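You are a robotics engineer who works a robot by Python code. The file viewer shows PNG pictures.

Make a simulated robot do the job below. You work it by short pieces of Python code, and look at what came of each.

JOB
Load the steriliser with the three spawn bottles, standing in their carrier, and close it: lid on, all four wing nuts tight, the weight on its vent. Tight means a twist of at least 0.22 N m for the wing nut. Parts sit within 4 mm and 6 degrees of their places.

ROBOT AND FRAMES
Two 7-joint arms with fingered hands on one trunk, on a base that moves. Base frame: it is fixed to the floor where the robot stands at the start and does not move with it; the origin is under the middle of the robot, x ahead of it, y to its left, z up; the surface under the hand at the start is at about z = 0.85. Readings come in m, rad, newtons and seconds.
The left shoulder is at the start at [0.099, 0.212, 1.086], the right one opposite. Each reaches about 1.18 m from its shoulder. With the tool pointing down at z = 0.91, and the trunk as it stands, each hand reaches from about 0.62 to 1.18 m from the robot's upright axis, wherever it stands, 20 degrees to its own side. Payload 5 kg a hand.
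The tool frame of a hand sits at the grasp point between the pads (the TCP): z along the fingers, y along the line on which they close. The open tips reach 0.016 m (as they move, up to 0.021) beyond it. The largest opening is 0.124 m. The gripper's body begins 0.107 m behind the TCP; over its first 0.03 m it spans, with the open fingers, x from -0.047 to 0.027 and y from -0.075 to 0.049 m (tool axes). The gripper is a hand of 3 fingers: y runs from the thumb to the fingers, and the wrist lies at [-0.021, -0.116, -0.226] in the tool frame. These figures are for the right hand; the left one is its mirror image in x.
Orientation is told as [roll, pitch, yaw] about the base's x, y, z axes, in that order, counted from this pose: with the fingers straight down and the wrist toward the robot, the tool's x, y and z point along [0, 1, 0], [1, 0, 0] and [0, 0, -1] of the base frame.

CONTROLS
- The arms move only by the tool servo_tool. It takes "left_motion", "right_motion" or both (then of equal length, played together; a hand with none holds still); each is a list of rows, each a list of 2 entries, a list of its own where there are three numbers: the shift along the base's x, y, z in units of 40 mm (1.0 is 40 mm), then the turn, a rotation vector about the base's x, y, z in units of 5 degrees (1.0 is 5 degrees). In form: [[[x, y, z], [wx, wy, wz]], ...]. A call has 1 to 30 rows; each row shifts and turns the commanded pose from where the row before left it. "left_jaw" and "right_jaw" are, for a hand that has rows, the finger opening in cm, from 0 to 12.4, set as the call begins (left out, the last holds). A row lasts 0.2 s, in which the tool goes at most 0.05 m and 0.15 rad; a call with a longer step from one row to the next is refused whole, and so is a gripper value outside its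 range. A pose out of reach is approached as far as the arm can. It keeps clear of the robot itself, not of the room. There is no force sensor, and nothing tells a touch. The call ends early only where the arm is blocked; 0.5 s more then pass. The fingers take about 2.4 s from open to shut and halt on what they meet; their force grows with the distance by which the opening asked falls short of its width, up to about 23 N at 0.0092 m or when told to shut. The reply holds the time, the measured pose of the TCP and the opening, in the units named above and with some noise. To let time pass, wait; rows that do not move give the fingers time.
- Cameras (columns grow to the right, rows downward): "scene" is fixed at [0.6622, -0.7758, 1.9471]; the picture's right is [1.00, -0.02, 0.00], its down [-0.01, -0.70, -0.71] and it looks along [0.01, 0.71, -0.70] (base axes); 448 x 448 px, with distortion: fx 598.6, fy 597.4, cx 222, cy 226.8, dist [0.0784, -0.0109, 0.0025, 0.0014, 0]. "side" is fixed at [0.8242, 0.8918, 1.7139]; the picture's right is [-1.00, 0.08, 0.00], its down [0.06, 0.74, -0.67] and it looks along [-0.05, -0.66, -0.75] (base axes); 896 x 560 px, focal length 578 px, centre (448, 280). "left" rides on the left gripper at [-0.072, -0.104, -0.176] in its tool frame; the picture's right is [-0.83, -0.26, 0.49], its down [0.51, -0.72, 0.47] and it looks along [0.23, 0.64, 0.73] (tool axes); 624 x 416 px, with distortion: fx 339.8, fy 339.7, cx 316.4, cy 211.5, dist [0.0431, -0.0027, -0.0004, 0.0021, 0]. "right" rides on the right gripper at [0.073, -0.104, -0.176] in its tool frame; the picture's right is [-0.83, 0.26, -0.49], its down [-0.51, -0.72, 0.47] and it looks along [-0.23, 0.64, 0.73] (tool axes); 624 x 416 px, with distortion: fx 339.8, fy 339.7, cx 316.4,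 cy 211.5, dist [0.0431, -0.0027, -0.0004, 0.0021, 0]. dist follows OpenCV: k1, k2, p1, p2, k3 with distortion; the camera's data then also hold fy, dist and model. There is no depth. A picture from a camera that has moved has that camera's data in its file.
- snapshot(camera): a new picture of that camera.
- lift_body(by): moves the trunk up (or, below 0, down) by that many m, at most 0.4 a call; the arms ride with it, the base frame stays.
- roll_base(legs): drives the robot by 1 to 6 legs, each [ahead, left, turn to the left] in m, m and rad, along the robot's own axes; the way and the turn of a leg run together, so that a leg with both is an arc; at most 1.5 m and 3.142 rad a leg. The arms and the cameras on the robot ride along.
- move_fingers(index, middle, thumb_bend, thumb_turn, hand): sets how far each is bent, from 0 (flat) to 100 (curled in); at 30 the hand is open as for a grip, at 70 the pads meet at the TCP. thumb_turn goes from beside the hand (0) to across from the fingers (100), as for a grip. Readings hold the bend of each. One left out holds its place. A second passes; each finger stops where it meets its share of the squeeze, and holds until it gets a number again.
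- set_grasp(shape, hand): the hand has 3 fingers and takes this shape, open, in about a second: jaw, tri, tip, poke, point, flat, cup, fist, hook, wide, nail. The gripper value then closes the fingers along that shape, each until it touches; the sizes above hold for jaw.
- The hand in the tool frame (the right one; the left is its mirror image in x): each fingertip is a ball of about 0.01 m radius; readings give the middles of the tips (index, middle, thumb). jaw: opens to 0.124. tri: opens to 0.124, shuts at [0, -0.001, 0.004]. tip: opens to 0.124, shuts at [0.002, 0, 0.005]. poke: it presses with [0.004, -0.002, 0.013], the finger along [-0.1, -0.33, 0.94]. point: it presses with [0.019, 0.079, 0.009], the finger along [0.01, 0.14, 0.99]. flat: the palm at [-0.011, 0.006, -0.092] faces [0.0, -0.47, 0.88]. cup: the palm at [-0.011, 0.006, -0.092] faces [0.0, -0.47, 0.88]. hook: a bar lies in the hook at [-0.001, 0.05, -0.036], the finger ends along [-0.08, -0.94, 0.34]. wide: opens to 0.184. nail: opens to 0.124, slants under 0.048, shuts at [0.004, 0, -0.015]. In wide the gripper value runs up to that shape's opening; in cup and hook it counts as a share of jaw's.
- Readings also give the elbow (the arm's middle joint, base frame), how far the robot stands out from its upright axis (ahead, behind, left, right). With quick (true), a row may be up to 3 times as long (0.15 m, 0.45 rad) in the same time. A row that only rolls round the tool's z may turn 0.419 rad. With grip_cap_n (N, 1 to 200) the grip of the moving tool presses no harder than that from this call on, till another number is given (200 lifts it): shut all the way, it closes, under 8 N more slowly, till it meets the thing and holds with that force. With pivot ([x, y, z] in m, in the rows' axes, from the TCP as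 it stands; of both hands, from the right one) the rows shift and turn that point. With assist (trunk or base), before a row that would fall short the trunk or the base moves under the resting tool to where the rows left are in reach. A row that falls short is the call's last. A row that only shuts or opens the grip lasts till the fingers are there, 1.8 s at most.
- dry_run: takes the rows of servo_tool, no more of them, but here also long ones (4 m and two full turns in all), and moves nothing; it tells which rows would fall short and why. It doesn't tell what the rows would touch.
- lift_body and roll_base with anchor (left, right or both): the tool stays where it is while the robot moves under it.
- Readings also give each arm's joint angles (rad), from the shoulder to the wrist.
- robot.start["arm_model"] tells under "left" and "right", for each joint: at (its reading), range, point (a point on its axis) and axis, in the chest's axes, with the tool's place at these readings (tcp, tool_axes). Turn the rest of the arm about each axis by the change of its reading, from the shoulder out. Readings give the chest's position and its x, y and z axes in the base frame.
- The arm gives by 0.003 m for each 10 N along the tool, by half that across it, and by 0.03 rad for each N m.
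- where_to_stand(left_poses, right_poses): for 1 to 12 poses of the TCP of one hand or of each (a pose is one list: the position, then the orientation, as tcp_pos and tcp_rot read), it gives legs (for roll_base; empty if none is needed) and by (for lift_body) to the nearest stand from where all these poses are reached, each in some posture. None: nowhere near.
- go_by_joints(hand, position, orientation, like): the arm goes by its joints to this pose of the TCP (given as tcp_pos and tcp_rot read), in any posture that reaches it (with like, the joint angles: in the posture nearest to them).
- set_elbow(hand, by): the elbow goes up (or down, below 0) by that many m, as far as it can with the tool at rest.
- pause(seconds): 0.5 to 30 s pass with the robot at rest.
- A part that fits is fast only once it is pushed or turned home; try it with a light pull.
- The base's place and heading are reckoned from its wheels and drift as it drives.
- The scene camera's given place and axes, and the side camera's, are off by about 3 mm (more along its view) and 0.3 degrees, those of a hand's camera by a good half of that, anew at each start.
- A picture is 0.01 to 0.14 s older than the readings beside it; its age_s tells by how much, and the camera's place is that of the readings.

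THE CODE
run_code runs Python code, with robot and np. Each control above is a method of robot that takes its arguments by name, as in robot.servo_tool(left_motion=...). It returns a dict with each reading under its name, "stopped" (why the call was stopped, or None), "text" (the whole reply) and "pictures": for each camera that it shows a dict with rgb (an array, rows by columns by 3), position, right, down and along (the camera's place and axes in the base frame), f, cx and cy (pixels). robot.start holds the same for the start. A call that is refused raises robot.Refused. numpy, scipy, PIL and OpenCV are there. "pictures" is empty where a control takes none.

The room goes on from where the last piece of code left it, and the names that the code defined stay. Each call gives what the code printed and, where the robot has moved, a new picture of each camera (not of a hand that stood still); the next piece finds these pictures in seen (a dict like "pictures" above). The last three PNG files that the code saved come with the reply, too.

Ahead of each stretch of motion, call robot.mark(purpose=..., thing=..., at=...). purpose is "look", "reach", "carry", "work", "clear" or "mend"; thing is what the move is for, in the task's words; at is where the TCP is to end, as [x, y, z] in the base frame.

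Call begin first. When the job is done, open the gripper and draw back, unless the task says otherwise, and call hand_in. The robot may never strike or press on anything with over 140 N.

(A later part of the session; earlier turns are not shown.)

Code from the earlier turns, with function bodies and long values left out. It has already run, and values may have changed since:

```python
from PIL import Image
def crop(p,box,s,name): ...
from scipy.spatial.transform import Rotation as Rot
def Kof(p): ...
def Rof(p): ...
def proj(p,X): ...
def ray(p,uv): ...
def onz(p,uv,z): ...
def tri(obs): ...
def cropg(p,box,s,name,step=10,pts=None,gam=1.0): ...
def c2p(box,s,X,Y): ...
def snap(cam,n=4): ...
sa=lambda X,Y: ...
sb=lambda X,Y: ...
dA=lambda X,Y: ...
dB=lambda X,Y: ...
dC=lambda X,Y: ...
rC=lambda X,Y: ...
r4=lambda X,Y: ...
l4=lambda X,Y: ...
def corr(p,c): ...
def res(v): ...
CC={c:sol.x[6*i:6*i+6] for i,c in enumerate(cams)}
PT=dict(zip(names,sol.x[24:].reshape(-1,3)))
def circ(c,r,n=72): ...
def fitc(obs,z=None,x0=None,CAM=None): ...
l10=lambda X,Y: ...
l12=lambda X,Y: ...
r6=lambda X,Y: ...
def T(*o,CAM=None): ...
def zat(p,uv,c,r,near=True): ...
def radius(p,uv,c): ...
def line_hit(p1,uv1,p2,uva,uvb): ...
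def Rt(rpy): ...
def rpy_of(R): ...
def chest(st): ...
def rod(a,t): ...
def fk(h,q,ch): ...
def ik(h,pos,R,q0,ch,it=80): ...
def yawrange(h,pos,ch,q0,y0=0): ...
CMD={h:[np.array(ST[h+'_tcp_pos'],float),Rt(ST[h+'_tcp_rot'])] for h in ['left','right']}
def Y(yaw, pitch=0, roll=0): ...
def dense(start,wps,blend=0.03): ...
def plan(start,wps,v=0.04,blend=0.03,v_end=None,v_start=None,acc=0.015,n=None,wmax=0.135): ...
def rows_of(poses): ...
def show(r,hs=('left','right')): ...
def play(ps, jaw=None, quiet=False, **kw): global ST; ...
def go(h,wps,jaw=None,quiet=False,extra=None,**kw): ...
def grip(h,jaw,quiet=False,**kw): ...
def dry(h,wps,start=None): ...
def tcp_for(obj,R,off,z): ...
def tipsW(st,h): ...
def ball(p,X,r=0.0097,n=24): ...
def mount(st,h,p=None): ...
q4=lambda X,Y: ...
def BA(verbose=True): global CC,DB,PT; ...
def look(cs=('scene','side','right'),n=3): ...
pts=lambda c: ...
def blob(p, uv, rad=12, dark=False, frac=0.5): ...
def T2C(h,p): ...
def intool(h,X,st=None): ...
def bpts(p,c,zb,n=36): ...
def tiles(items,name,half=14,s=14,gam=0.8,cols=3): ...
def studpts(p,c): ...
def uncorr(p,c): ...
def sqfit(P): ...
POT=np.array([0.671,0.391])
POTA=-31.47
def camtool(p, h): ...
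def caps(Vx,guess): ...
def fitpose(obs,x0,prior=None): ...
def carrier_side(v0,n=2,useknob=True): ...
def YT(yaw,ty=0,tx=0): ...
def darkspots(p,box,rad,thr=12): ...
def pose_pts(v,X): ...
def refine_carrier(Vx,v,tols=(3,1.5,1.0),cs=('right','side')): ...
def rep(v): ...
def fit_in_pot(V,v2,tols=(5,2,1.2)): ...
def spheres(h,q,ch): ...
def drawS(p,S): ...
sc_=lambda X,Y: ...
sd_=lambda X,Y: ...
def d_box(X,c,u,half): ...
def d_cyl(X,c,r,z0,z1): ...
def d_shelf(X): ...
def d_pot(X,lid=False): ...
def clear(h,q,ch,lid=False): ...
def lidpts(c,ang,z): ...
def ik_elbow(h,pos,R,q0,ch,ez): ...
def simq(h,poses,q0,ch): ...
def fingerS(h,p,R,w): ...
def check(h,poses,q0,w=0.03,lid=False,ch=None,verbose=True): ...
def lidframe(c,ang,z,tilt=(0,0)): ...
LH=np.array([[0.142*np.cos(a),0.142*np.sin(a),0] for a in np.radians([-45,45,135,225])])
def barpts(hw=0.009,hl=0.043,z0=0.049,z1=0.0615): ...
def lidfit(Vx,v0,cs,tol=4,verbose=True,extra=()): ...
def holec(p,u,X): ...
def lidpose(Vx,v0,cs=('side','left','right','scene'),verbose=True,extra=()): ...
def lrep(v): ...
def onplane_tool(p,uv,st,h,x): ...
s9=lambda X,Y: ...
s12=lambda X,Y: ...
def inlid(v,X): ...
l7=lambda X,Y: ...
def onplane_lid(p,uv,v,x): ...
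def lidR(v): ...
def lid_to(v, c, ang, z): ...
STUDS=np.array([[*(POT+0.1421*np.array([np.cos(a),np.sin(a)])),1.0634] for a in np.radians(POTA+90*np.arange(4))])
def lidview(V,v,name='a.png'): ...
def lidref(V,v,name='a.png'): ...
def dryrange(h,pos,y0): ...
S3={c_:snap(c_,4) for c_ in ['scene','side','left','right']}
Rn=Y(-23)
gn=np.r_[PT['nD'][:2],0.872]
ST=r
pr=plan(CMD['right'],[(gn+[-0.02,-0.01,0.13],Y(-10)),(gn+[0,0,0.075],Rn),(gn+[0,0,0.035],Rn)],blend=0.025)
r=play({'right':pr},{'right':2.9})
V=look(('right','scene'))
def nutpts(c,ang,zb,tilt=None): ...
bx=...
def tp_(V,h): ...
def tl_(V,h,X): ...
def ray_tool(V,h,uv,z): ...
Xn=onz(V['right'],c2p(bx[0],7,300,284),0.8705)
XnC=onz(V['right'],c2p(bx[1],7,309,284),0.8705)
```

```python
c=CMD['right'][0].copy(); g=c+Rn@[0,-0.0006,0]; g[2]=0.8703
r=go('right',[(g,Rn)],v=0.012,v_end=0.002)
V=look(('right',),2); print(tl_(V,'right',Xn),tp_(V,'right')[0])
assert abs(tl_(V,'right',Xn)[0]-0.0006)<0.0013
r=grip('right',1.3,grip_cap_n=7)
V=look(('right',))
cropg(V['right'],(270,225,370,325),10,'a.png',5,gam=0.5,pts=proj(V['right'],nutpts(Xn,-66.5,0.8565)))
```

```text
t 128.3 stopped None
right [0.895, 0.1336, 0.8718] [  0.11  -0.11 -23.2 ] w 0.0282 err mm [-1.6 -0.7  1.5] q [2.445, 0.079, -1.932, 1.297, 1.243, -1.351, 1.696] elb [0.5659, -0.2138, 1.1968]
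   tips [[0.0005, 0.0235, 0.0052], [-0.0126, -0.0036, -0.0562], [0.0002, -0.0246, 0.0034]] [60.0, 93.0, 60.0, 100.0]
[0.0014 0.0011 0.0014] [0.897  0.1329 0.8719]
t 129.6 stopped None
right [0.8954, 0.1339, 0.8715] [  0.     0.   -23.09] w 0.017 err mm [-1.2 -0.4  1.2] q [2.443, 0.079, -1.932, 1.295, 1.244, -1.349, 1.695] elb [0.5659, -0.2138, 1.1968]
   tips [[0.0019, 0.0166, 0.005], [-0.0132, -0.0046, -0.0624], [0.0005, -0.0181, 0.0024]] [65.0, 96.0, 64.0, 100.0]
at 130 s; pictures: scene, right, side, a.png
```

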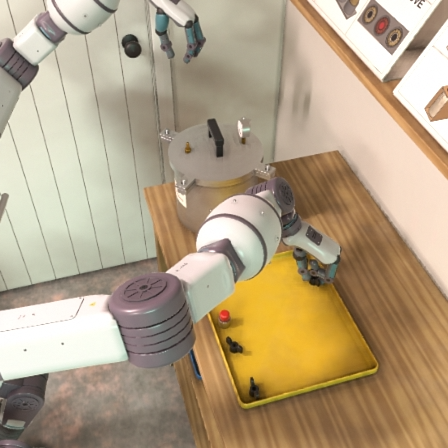

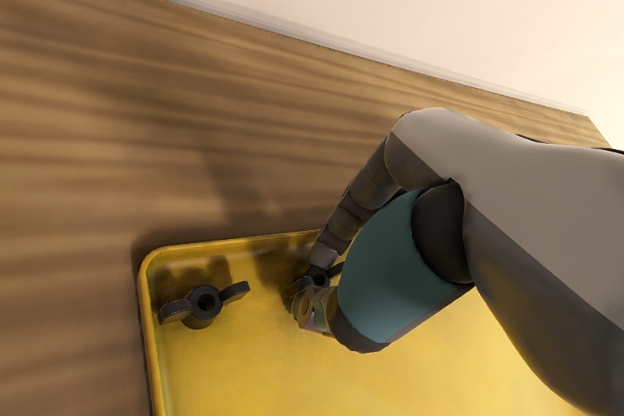

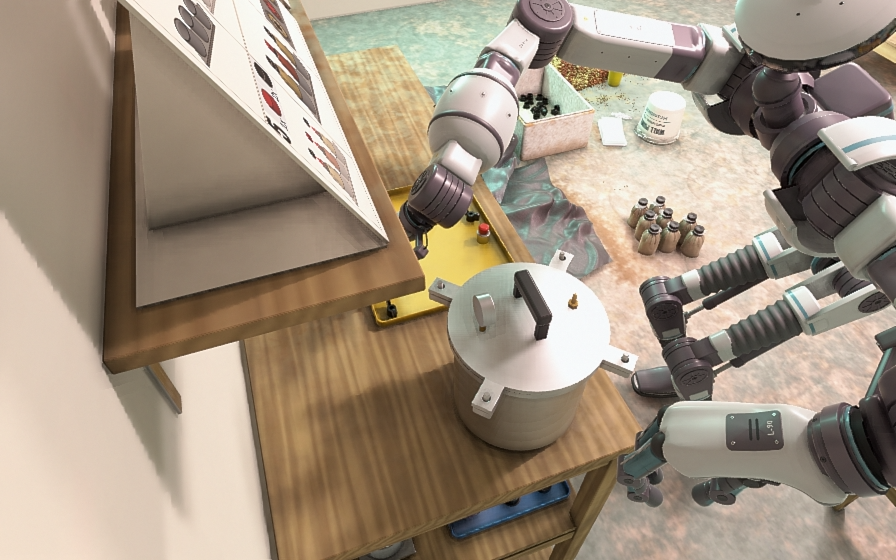

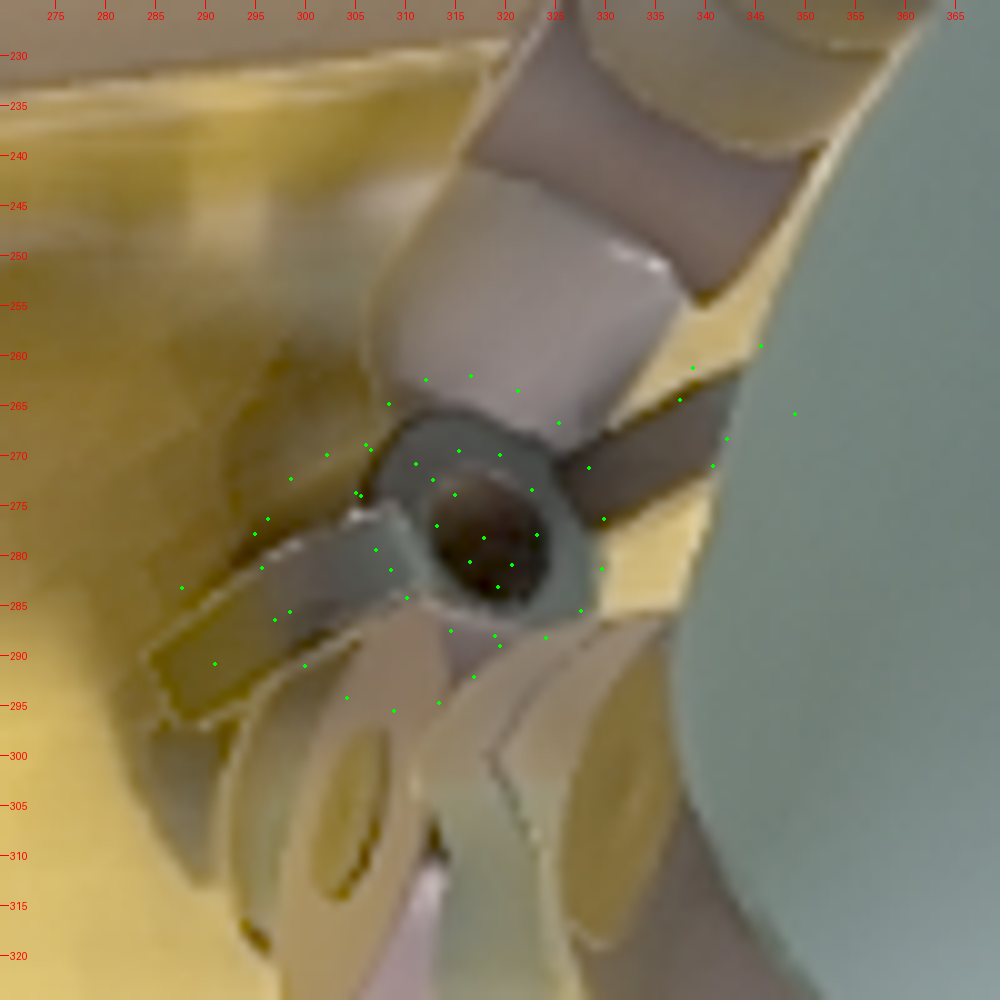

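```python
def camfree(h,q,ch):
    p,R,pts,axs=fk(h,q,ch); sx=1 if h=='right' else -1; c=p+R@[0.073*sx,-0.104,-0.176]
    S=[s for s in spheres(h,q,ch) if s[2]=='fore']
    return round(min(np.linalg.norm(c-s[0])-s[1] for s in S),3)
SD=STUDS[3].copy(); SD[:2]=(PT['stD_top'][:2]+PT['stD_base'][:2])/2
c=CMD['right'][0].copy()
def carry_nut_wps(c,R0_,S,yaw,via):
    return [(c+[0,0,0.07],R0_)]+via+[(np.r_[S[:2],1.125],Y(yaw)),(np.r_[S[:2],1.089],Y(yaw))]
for y0 in (110,130,150):
    wps=carry_nut_wps(c,Rn,SD,y0,[([0.72,0.14,1.11],Y((y0-23)/2))])
    pr=plan(CMD['right'],wps,blend=0.03); q=check('right',pr,ST['right_joint angles'],0.017,lid=False)
    print(y0,'cam',camfree('right',q,chest(ST)))
    turn=[(np.r_[SD[:2],1.072],Y(y0-10*k)) for k in range(0,22)]
    print(dry('right',wps+turn).split('\n')[0][:300])
    check('right',[(np.array(a),b) for a,b in turn],q,None,lid=True)
```

```text
ok True pot (np.float64(0.014), 'finger23') shelf (np.float64(0.186), 'wrist3') end q [ 2.39  0.15 -1.33  1.54  2.05 -1.27 -0.49] elbow [ 0.566  -0.2474  1.1895] rows 23
110 cam 0.049
every row is in reach
ok True pot (np.float64(0.048), 'hand20') shelf (np.float64(0.202), 'hand21') end q [ 2.9  -0.34 -1.96  1.17  2.37 -2.    3.  ] elbow [ 0.4428 -0.0231  1.365 ] rows 21
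ok True pot (np.float64(0.014), 'finger25') shelf (np.float64(0.174), 'wrist23') end q [ 2.35  0.07 -1.28  1.4   2.17 -1.46 -0.84] elbow [ 0.5704 -0.209   1.1737] rows 25
130 cam 0.012
every row is in reach
ok True pot (np.float64(0.05), 'hand21') shelf (np.float64(0.182), 'wrist0') end q [ 2.94 -0.3  -1.92  1.3   2.19 -1.91  2.73] elbow [ 0.4357 -0.038   1.3831] rows 21
ok True pot (np.float64(0.014), 'finger28') shelf (np.float64(0.146), 'wrist25') end q [ 2.34 -0.03 -1.26  1.26  2.24 -1.68 -1.16] elbow [ 0.5689 -0.1648  1.169 ] rows 28
150 cam -0.026
every row is in reach
ok True pot (np.float64(0.057), 'hand21') shelf (np.float64(0.156), 'wrist0') end q [ 2.96 -0.24 -1.88  1.44  2.02 -1.8   2.49] elbow [ 0.4358 -0.0643  1.397 ] rows 21
at 130 s; pictures: scene, side
```

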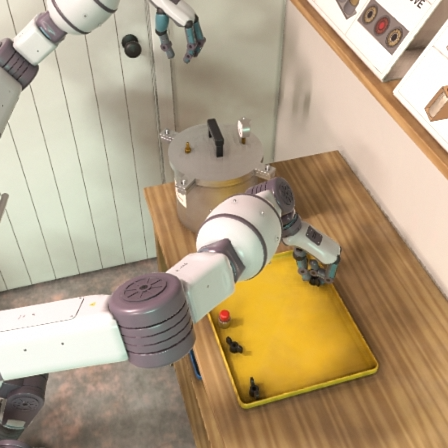

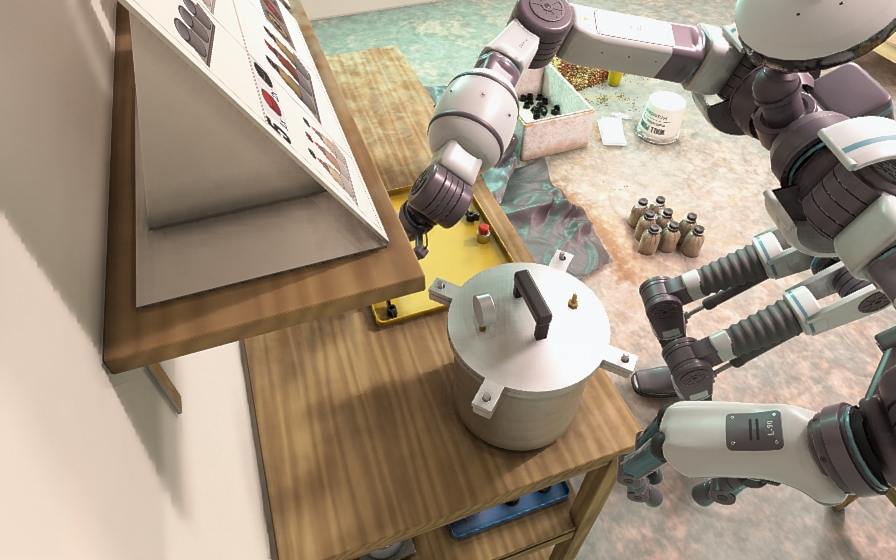

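```python
robot.mark(purpose='carry',thing='wing nut',at=[*SD[:2],1.075])
r=go('right',[(c+[0,0,0.035],Rn)],v=0.012,v_end=0.008)
V=look(('right','scene'))
pT,RT=tp_(V,'right')
Xh=pT+RT@ray_tool(V,'right',(318.3,277.5),0.0012)
cropg(V['right'],(270,225,370,325),10,'a.png',5,gam=0.5,pts=proj(V['right'],nutpts(Xh,-66.5,Xh[2]-0.014)))
cropg(V['scene'],(290,240,340,290),18,'b.png',5,gam=0.5,pts=proj(V['scene'],nutpts(Xh,-66.5,Xh[2]-0.014)))
```

```text
t 130.9 stopped None
right [0.8949, 0.1353, 0.9077] [  0.     0.   -23.09] w 0.0171 err mm [-1.7  1.   2.4] q [2.471, 0.084, -1.895, 1.29, 1.264, -1.384, 1.66] elb [0.5624, -0.2137, 1.206]
   tips [[0.0019, 0.0166, 0.005], [-0.0133, -0.0027, -0.0703], [0.0005, -0.0181, 0.0024]] [65.0, 100.0, 64.0, 100.0]
at 131 s; pictures: scene, right, side, a.png, b.png
```

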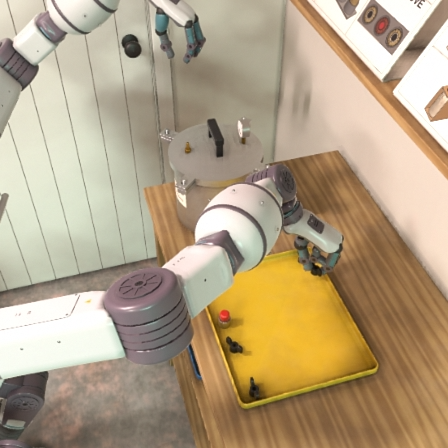

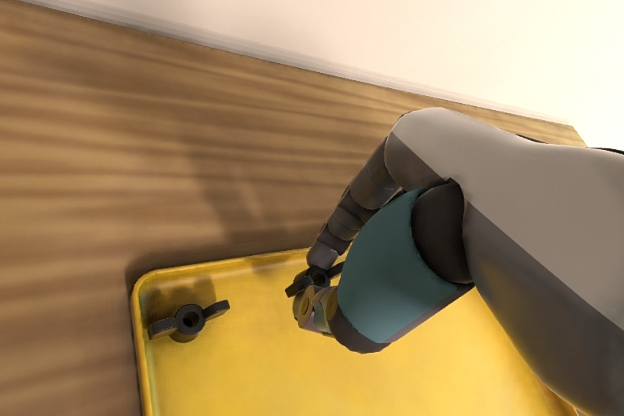

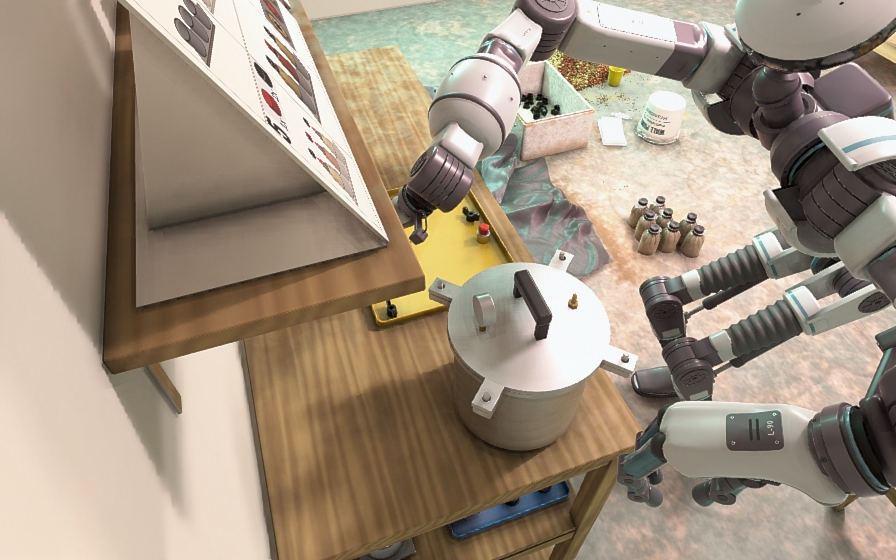

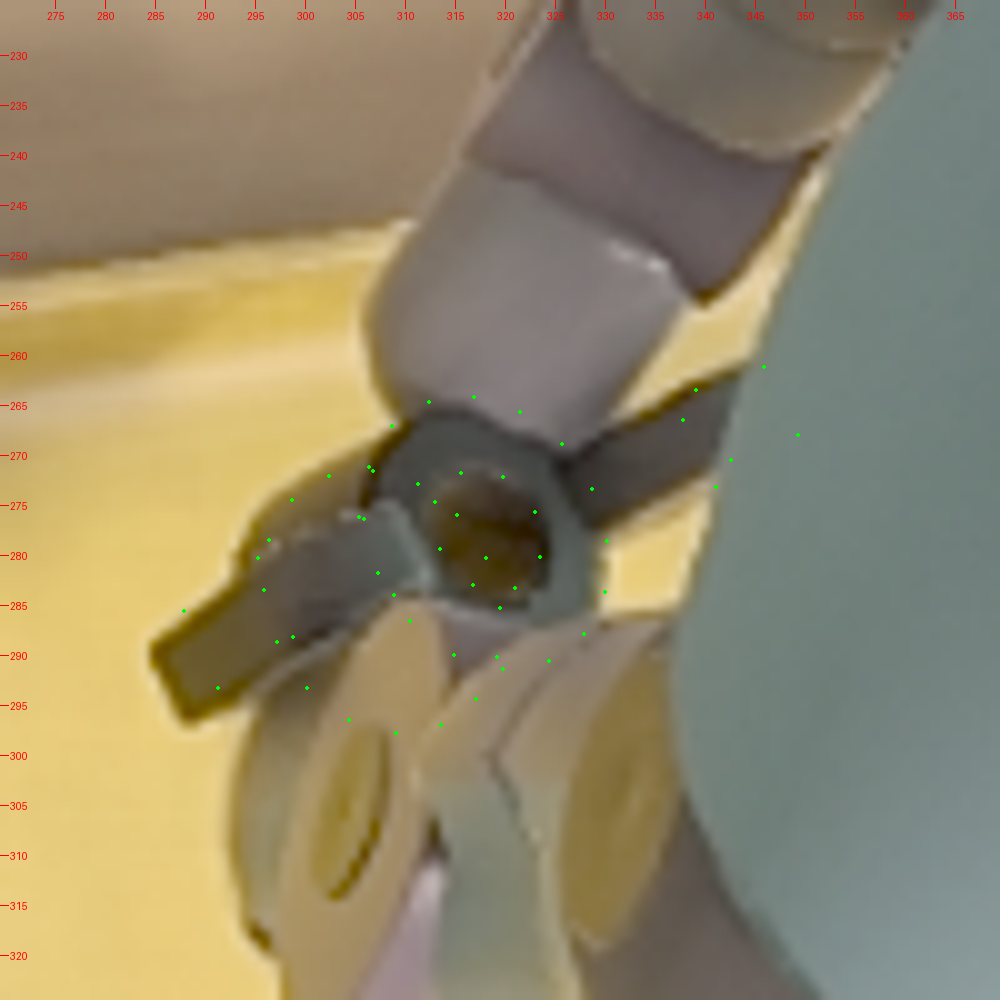

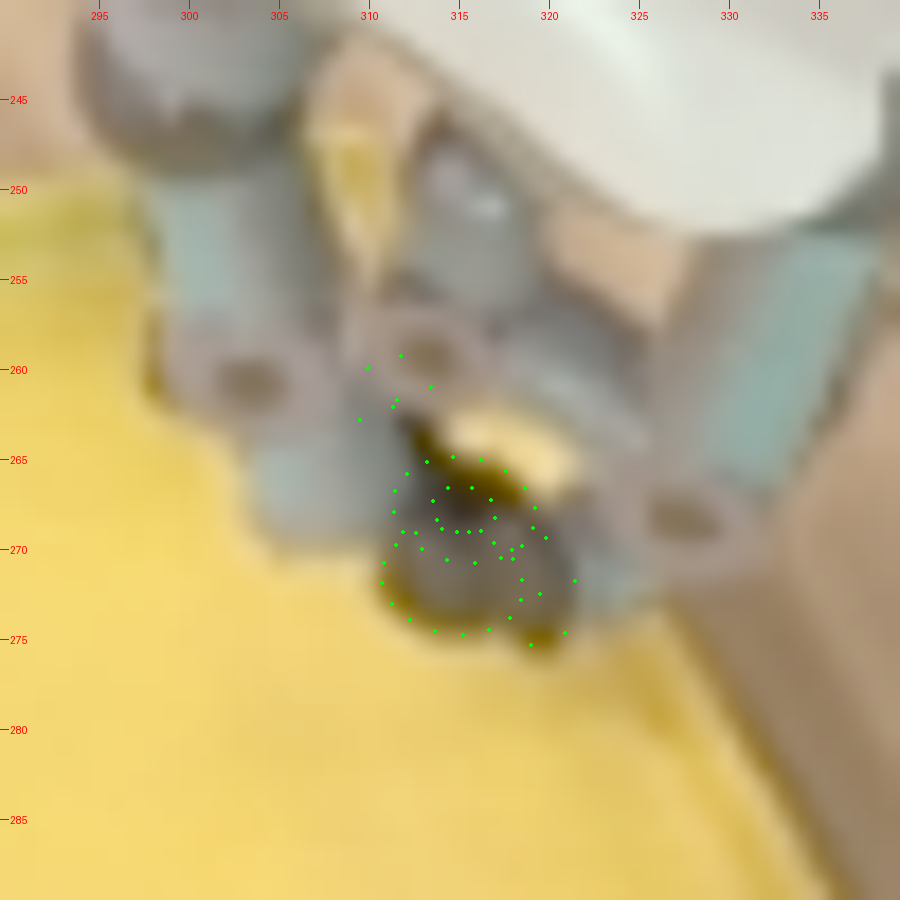

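```python
NT=ray_tool(V,'right',(318.3,277.6),0.0012); print(NT)
def over(h,S,yaw,z,nt,err):
    R=Y(yaw); p=np.r_[S[:2],0]-R@np.r_[nt[:2],0]; p[2]=z; return p-err,R
TE={'right':np.array([0.0012,-0.001,0.001]),'left':np.array([0.,-0.0005,0])}   # true minus commanded
c=CMD['right'][0].copy()
wps=[(c+[-0.005,0,0.05],Rn),([0.73,0.13,1.115],Y(50)),over('right',SD,122,1.125,NT,TE['right']),over('right',SD,122,1.088,NT,TE['right'])]
pr=plan(CMD['right'],wps,blend=0.025,v_start=0.012,v_end=0.003); check('right',pr[:-3],ST['right_joint angles'],0.017,lid=True)
r=play({'right':pr})
V=look(('right','side','scene'))
pT,RT=tp_(V,'right'); print('true-cmd',pT-CMD['right'][0],'nut-stud',pT+RT@NT-SD)
Xh=pT+RT@NT
cropg(V['right'],(255,215,375,335),8,'a.png',5,gam=0.5,pts=np.r_[proj(V['right'],circ(Xh,0.0045,12)),proj(V['right'],circ(SD,0.003,12))])
cropg(V['side'],(535,205,595,275),14,'b.png',5,gam=0.7,pts=np.r_[proj(V['side'],nutpts(Xh,122-41,Xh[2]-0.0145)),proj(V['side'],circ(SD,0.003,8))])
```

```text
[ 0.0005 -0.0005  0.0012]
ok True pot (np.float64(0.026), 'finger18') shelf (np.float64(0.178), 'wrist2') end q [ 2.41  0.12 -1.28  1.44  2.13 -1.38 -0.63] elbow [ 0.5649 -0.2331  1.1984] rows 20
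t 136.0 stopped None
right [0.5944, 0.2693, 1.0899] [  0.06   0.11 122.15] w 0.0172 err mm [-1.2 -1.9  2.9] q [2.358, 0.098, -1.285, 1.461, 2.119, -1.389, -0.695] elb [0.5677, -0.2233, 1.1724]
   tips [[0.0031, 0.0164, 0.0051], [-0.0124, -0.0034, -0.0709], [0.0005, -0.0176, 0.003]] [65.0, 100.0, 65.0, 100.0]
true-cmd [-0.001  -0.0047  0.0025] nut-stud [-0.0022 -0.0037  0.0249]
at 136 s; pictures: scene, right, side, a.png, b.png
```

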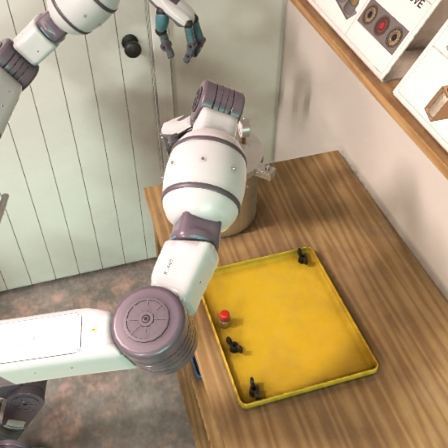

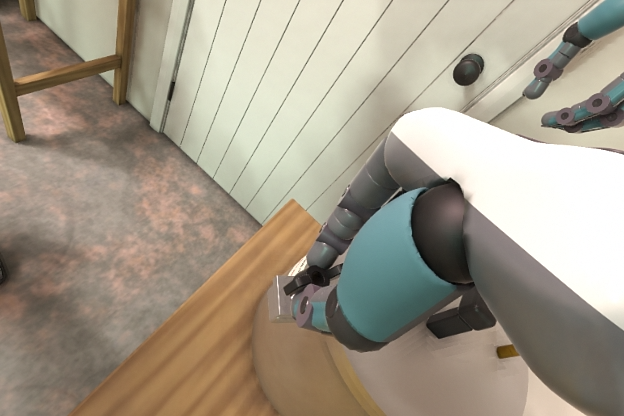

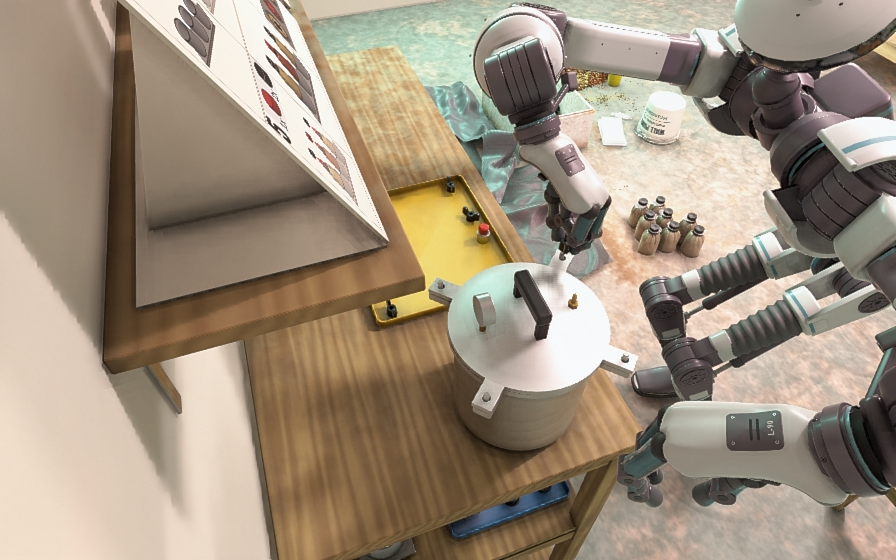

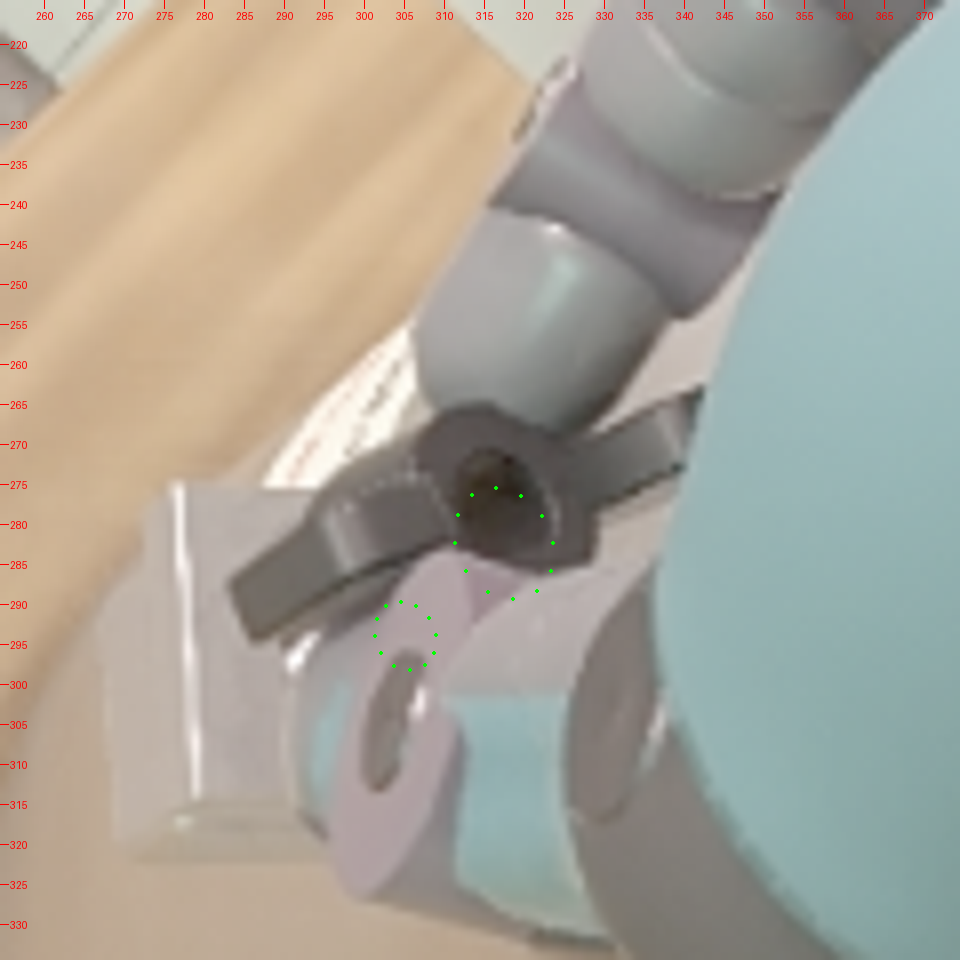

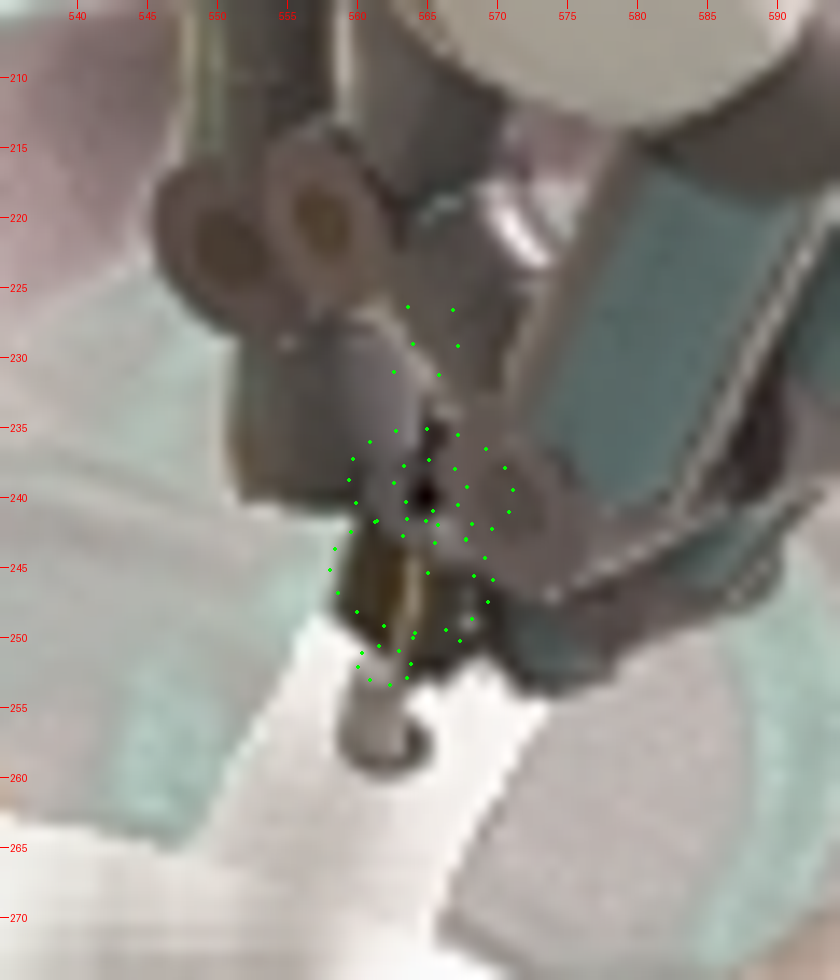

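```python
def tp_(V,h): return camtool(uncorr(V[h],CC[h]),h)
# lid pose as it sits, from the earlier still pictures
V3={c_:corr(S3[c_],CC[c_]) for c_ in S3}
bl,tags=lidview(V3,lidframe(POT,POTA,1.0505),'tmp.jpg')
picks={0:(183,147),1:(173,156),2:(188,154),3:(194,153),4:(173,130),5:(95,93)}
obs=[(V3[tags[i][0]],LH[tags[i][1]],c2p(bl[i],10,*u)) for i,u in picks.items()]
VL,rr=fitpose(obs,lidframe(POT,POTA,1.052)); print(rr); lrep(VL); print(np.round((pose_pts(VL,LH)-STUDS)*1000,1))
def lugpts(v,i):
    a=np.radians(-45+90*i); u=np.array([np.cos(a),np.sin(a),0]); n=np.array([-u[1],u[0],0])
    return pose_pts(v,[u*r_+n*s_+[0,0,z] for r_ in (0.155,) for s_ in (-.0135,.0135) for z in (0,-0.006)]+[u*r_+n*s_ for r_ in (0.116,0.13,0.142) for s_ in (-.0135,.0135)])
VENT=pose_pts(VL,[-0.0682,-0.0002,0.0346]); print('vent',VENT)
cropg(V['right'],(255,250,540,400),5,'a.png',10,gam=0.6,pts=np.r_[proj(V['right'],lugpts(VL,3)),proj(V['right'],pose_pts(VL,barpts(z0=0.045))),proj(V['right'],pose_pts(VL,circ([0,0,0],0.1164,180))),proj(V['right'],[VENT,VENT-[0,0,0.0346]])])
cropg(V3['right'],(10,60,130,150),10,'b.png',10,gam=0.8,pts=np.r_[proj(V3['right'],lugpts(VL,3)),proj(V3['right'],circ(SD,0.003,12))])
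uh=c2p((255,215),8,494,497)
for z in (1.0865,1.088,1.0895): 
    X=onz(V['right'],uh,z); print(X-SD,proj(V['side'],X))
print(tp_(V,'right')[0], tp_(V,'right')[0]-CMD['right'][0])
```

```text
[('side', 0), ('side', 1), ('side', 2), ('side', 3), ('right', 0), ('right', 3)] hole - stud mm [[ -0.1   0.1 -12.9]
 [ -0.1  -0.1 -12.9]
 [  0.1  -0.1 -12.9]
 [  0.1   0.1 -12.9]]
[ 0.9 -0.8  0.4 -0.5  0.8  0.8  1.4 -0.2 -0.3  0.7  1.4 -0.1]
lid [0.669  0.3914 1.0521] hole angle -32.22 lean [-0.0621  0.1975] in tool [-0.2421  0.1836  0.0977]
[[ -3.1  -1.1 -10.9]
 [ -0.5  -0.6 -11.6]
 [ -0.9   2.  -11.7]
 [ -3.5   1.5 -10.9]]
vent [0.6025 0.3763 1.0867]
[-0.0056 -0.0008  0.0231] [[567.6961 241.0094]]
[-0.0056 -0.0018  0.0246] [[567.7123 239.8188]]
[-0.0056 -0.0029  0.0261] [[567.7285 238.6271]]
[0.5931 0.2674 1.0896] [-0.0025 -0.0038  0.0026]
at 136 s; pictures: a.png, b.png
```

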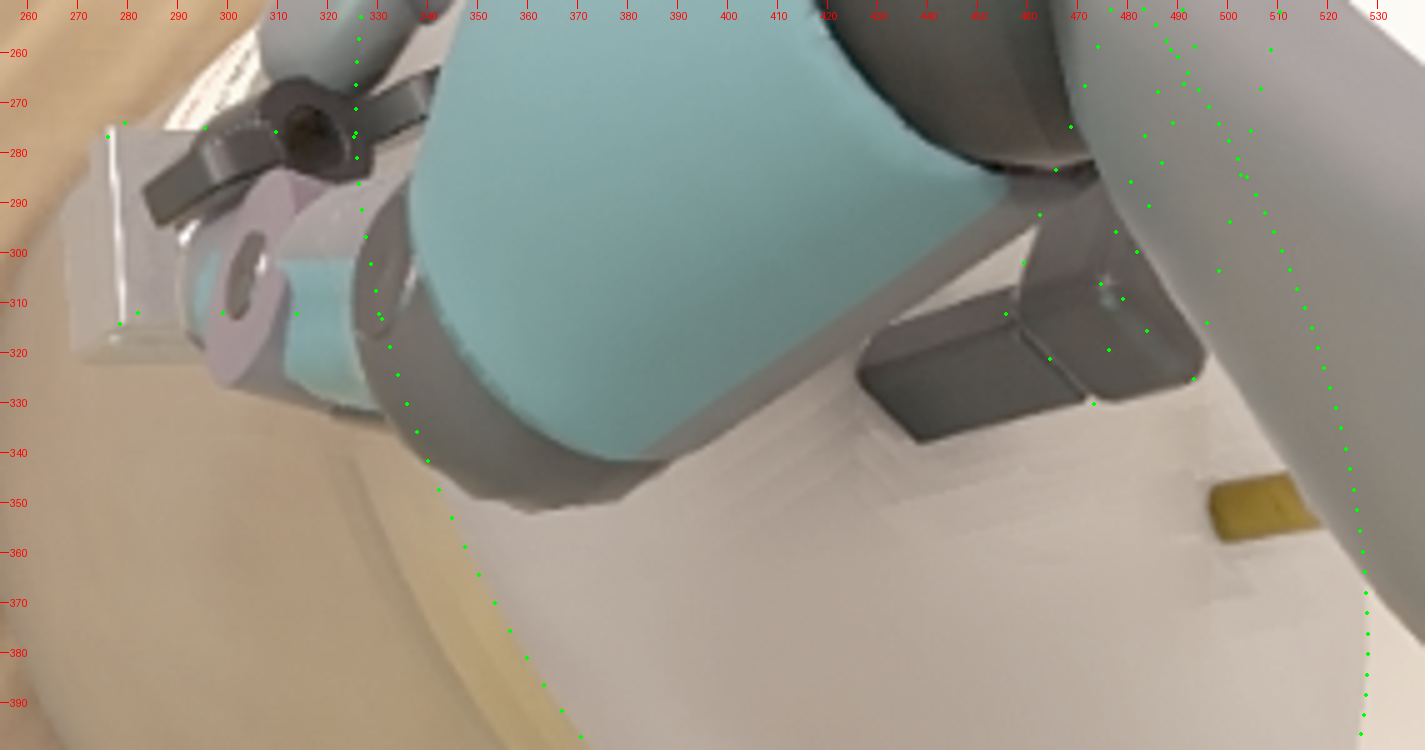

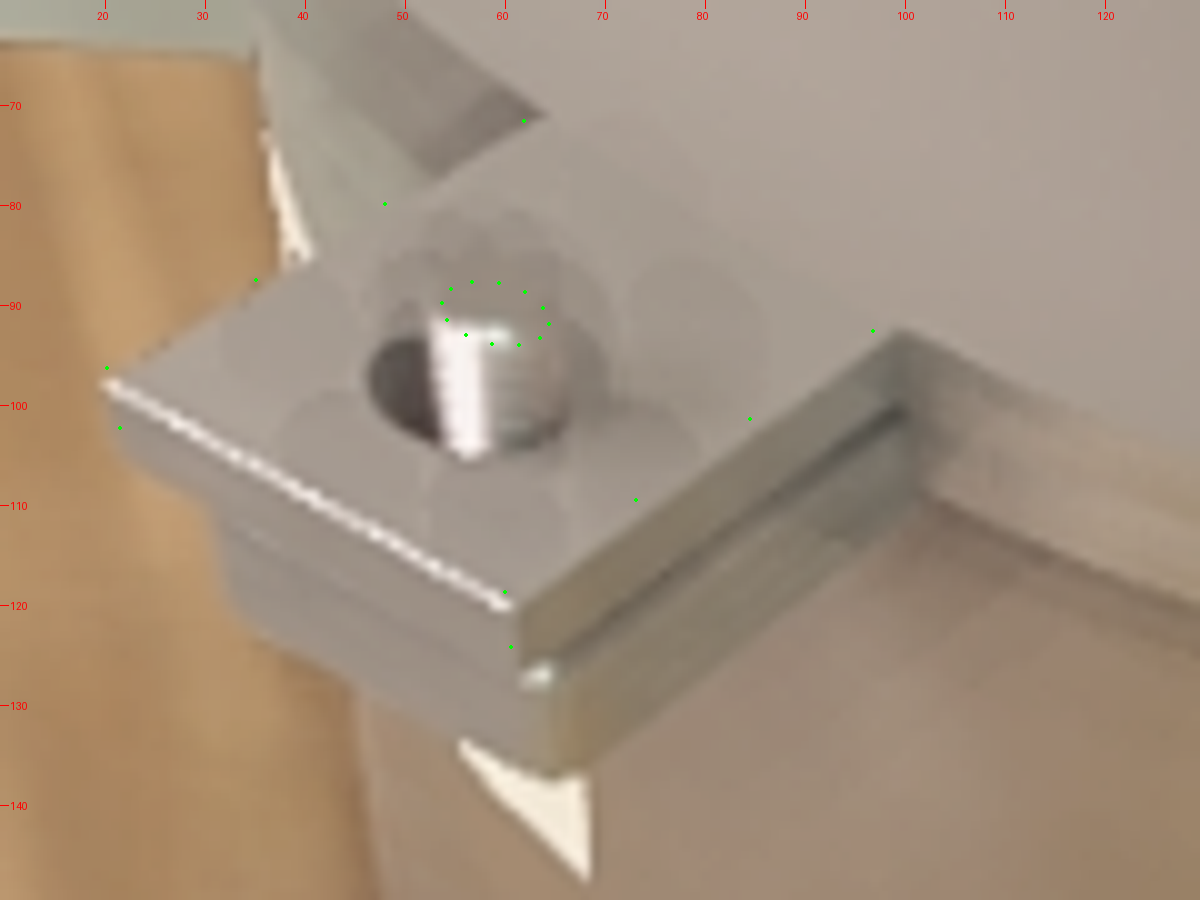

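```python
V=look(('scene','side','right'),4)
Image.fromarray(V['right']['rgb']).save('r_full.png')
uv=proj(V['side'],SD)[0]; print(uv, proj(V['scene'],SD)[0], proj(V['right'],SD)[0])
b=tiles([(V['side'],SD+[0,0,0.01]),(V['scene'],SD+[0,0,0.01])],'t1.png',half=24,s=12,cols=2)
cropg(V['right'],(250,220,390,350),7,'t2.png',gam=0.8,pts=proj(V['right'],np.r_[circ(SD,0.004,12),circ(SD-[0,0,0.0115],0.004,12)]))
print(b)
```

```text
[561.9605 252.0325] [183.1738 179.1792] [305.1766 293.9629]
[(539, 224, 587, 272), (159, 152, 207, 200)]
at 136 s; pictures: r_full.png, t1.png, t2.png
```

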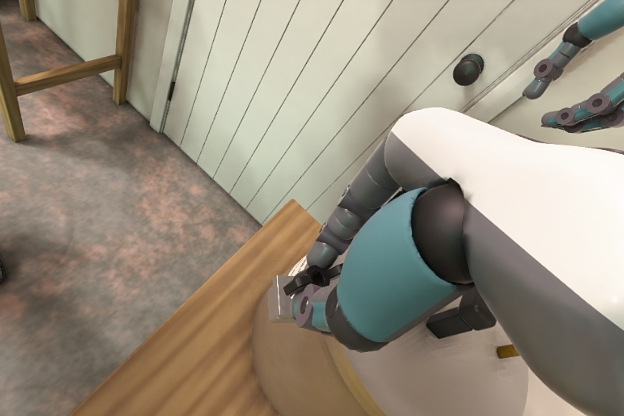

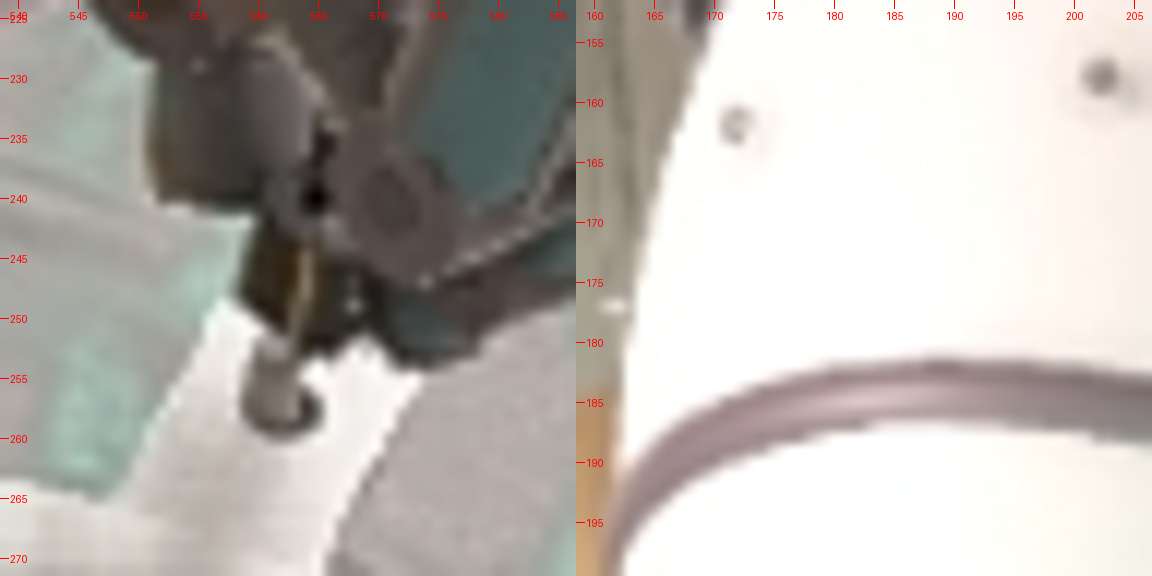

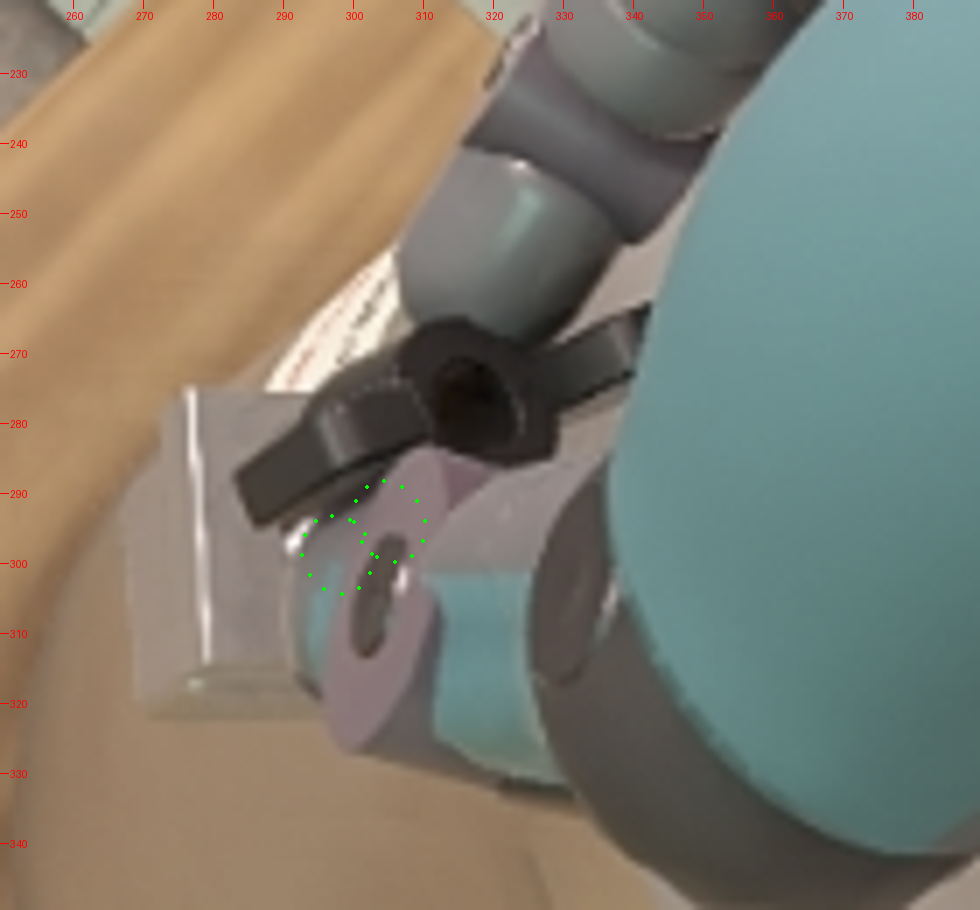

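```python
s=V['side']
for dz in (-0.0115,0,0.01,0.0246): print(dz,proj(s,SD+[0,0,dz])[0])
print(tri([(s,(564.6,239.7)),(V['right'],(316.3,276.6))]))
for z in (1.086,1.088,1.09): print(z,onz(s,(564.6,239.7),z)-SD, onz(V['right'],(316.3,276.6),z)-SD)
print(tp_(V,'right')[0]-CMD['right'][0])
cropg(s,(548,230,580,266),28,'t1.png',5,gam=0.7,pts=proj(s,np.r_[circ(SD,0.003,8),circ(SD-[0,0,0.0115],0.004,12),circ(SD+[0,0,0.0246],0.0045,12)]))
print(CC, DB)
```

```text
-0.0115 [560.8671 257.1102]
0 [561.9605 252.0325]
0.01 [562.9282 247.5384]
0.0246 [564.3702 240.8413]
(array([0.5917, 0.2674, 1.088 ]), array([2.7, 0. , 0.4, 1. ]))
1.086 [-0.0016 -0.0044  0.0226] [-0.0056 -0.0003  0.0226]
1.088 [-0.0009 -0.0024  0.0246] [-0.0056 -0.0018  0.0246]
1.09 [-0.0001 -0.0005  0.0266] [-0.0056 -0.0033  0.0266]
[-0.0025 -0.0038  0.0026]
{'scene': array([-0.0002, -0.0024,  0.0029,  0.0014, -0.0027, -0.003 ]), 'side': array([-0.0011, -0.0008,  0.0019,  0.0023, -0.0008,  0.0041]), 'left': array([ 0.    , -0.0003,  0.0008,  0.0002, -0.0001, -0.0009]), 'right': array([-0.001 ,  0.0013, -0.0036,  0.0008,  0.0018,  0.0005])} {'left': array([-0.0002, -0.0004, -0.0001]), 'right': array([ 0.0015, -0.0009, -0.    ])}
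at 136 s; pictures: t1.png
```

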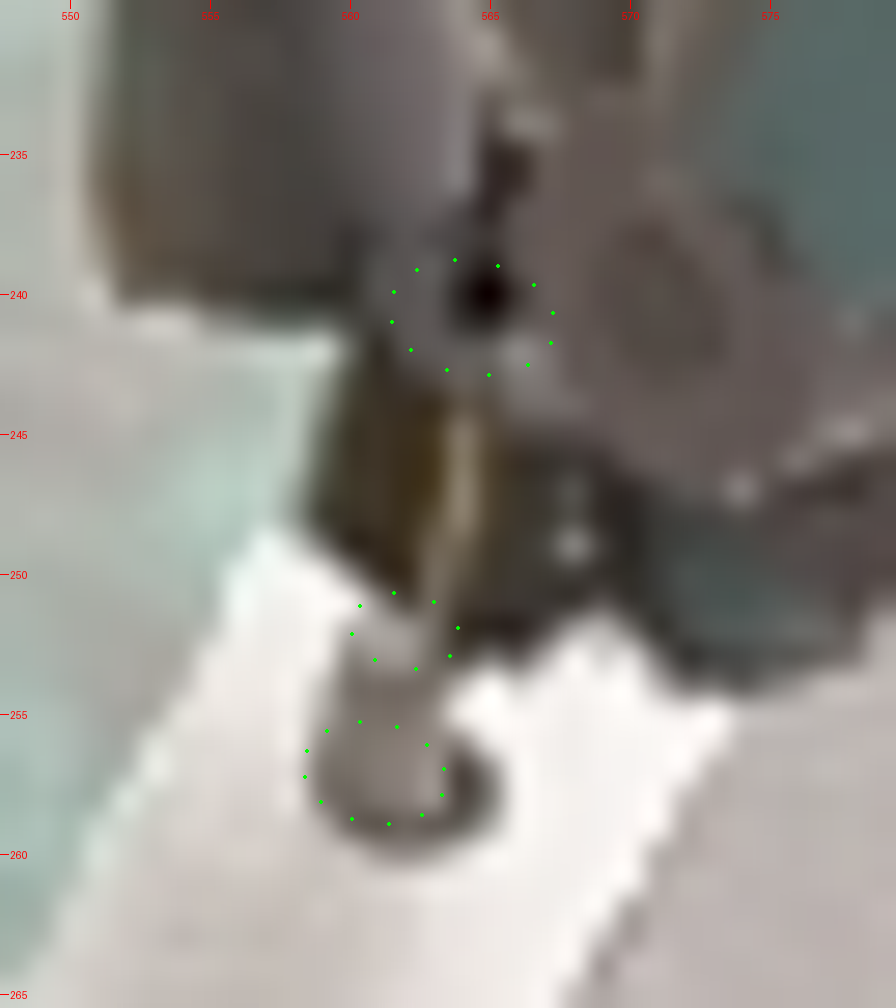

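```python
r_=V['right']
print(VL)
P=lugpts(VL,3); print(P, proj(r_,P))
cropg(r_,(255,260,335,335),12,'t2.png',5,gam=0.8,pts=proj(r_,P))
for uv in [(276.7,275.0),(279,314),(293,275.3),(292,313.8),(277.8,295)]:
    X=onz(r_,uv,1.052); d=X-SD; a=np.radians(POTA+270); u=np.array([np.cos(a),np.sin(a)]); n=np.array([-u[1],u[0]])
    print(uv,X,'rad',d[:2]@u,'tan',d[:2]@n)
```

```text
[ 0.669   0.3914  1.0521 -0.0036 -0.0007  0.223 ]
[[0.5749 0.2675 1.0525]
 [0.5749 0.2675 1.0465]
 [0.5978 0.2531 1.0525]
 [0.5978 0.2531 1.0465]
 [0.5957 0.3005 1.0524]
 [0.6186 0.2861 1.0524]
 [0.5883 0.2886 1.0524]
 [0.6111 0.2742 1.0525]
 [0.5819 0.2785 1.0524]
 [0.6047 0.2641 1.0525]] [[279.401  274.12  ]
 [276.0271 276.8863]
 [282.1396 312.1604]
 [278.5224 314.3904]
 [325.3231 276.9758]
 [330.3176 312.3233]
 [309.6112 275.988 ]
 [313.8758 312.2491]
 [295.4745 275.1088]
 [299.0454 312.1987]]
(276.7, 275.0) [0.5744 0.2655 1.052 ] rad 0.015007652686904493 tan -0.016919430745147318
(279, 314) [0.5975 0.2507 1.052 ] rad 0.015587982731653452 tan 0.01055733582637982
(293, 275.3) [0.581  0.2769 1.052 ] rad 0.0018864008552537705 tan -0.01725448034303205
(292, 313.8) [0.6027 0.2591 1.052 ] rad 0.005755210952507734 tan 0.010565482451470569
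(277.8, 295) [0.5866 0.2576 1.052 ] rad 0.015376992492153118 tan -0.0024243099019507996
at 136 s; pictures: t2.png
```

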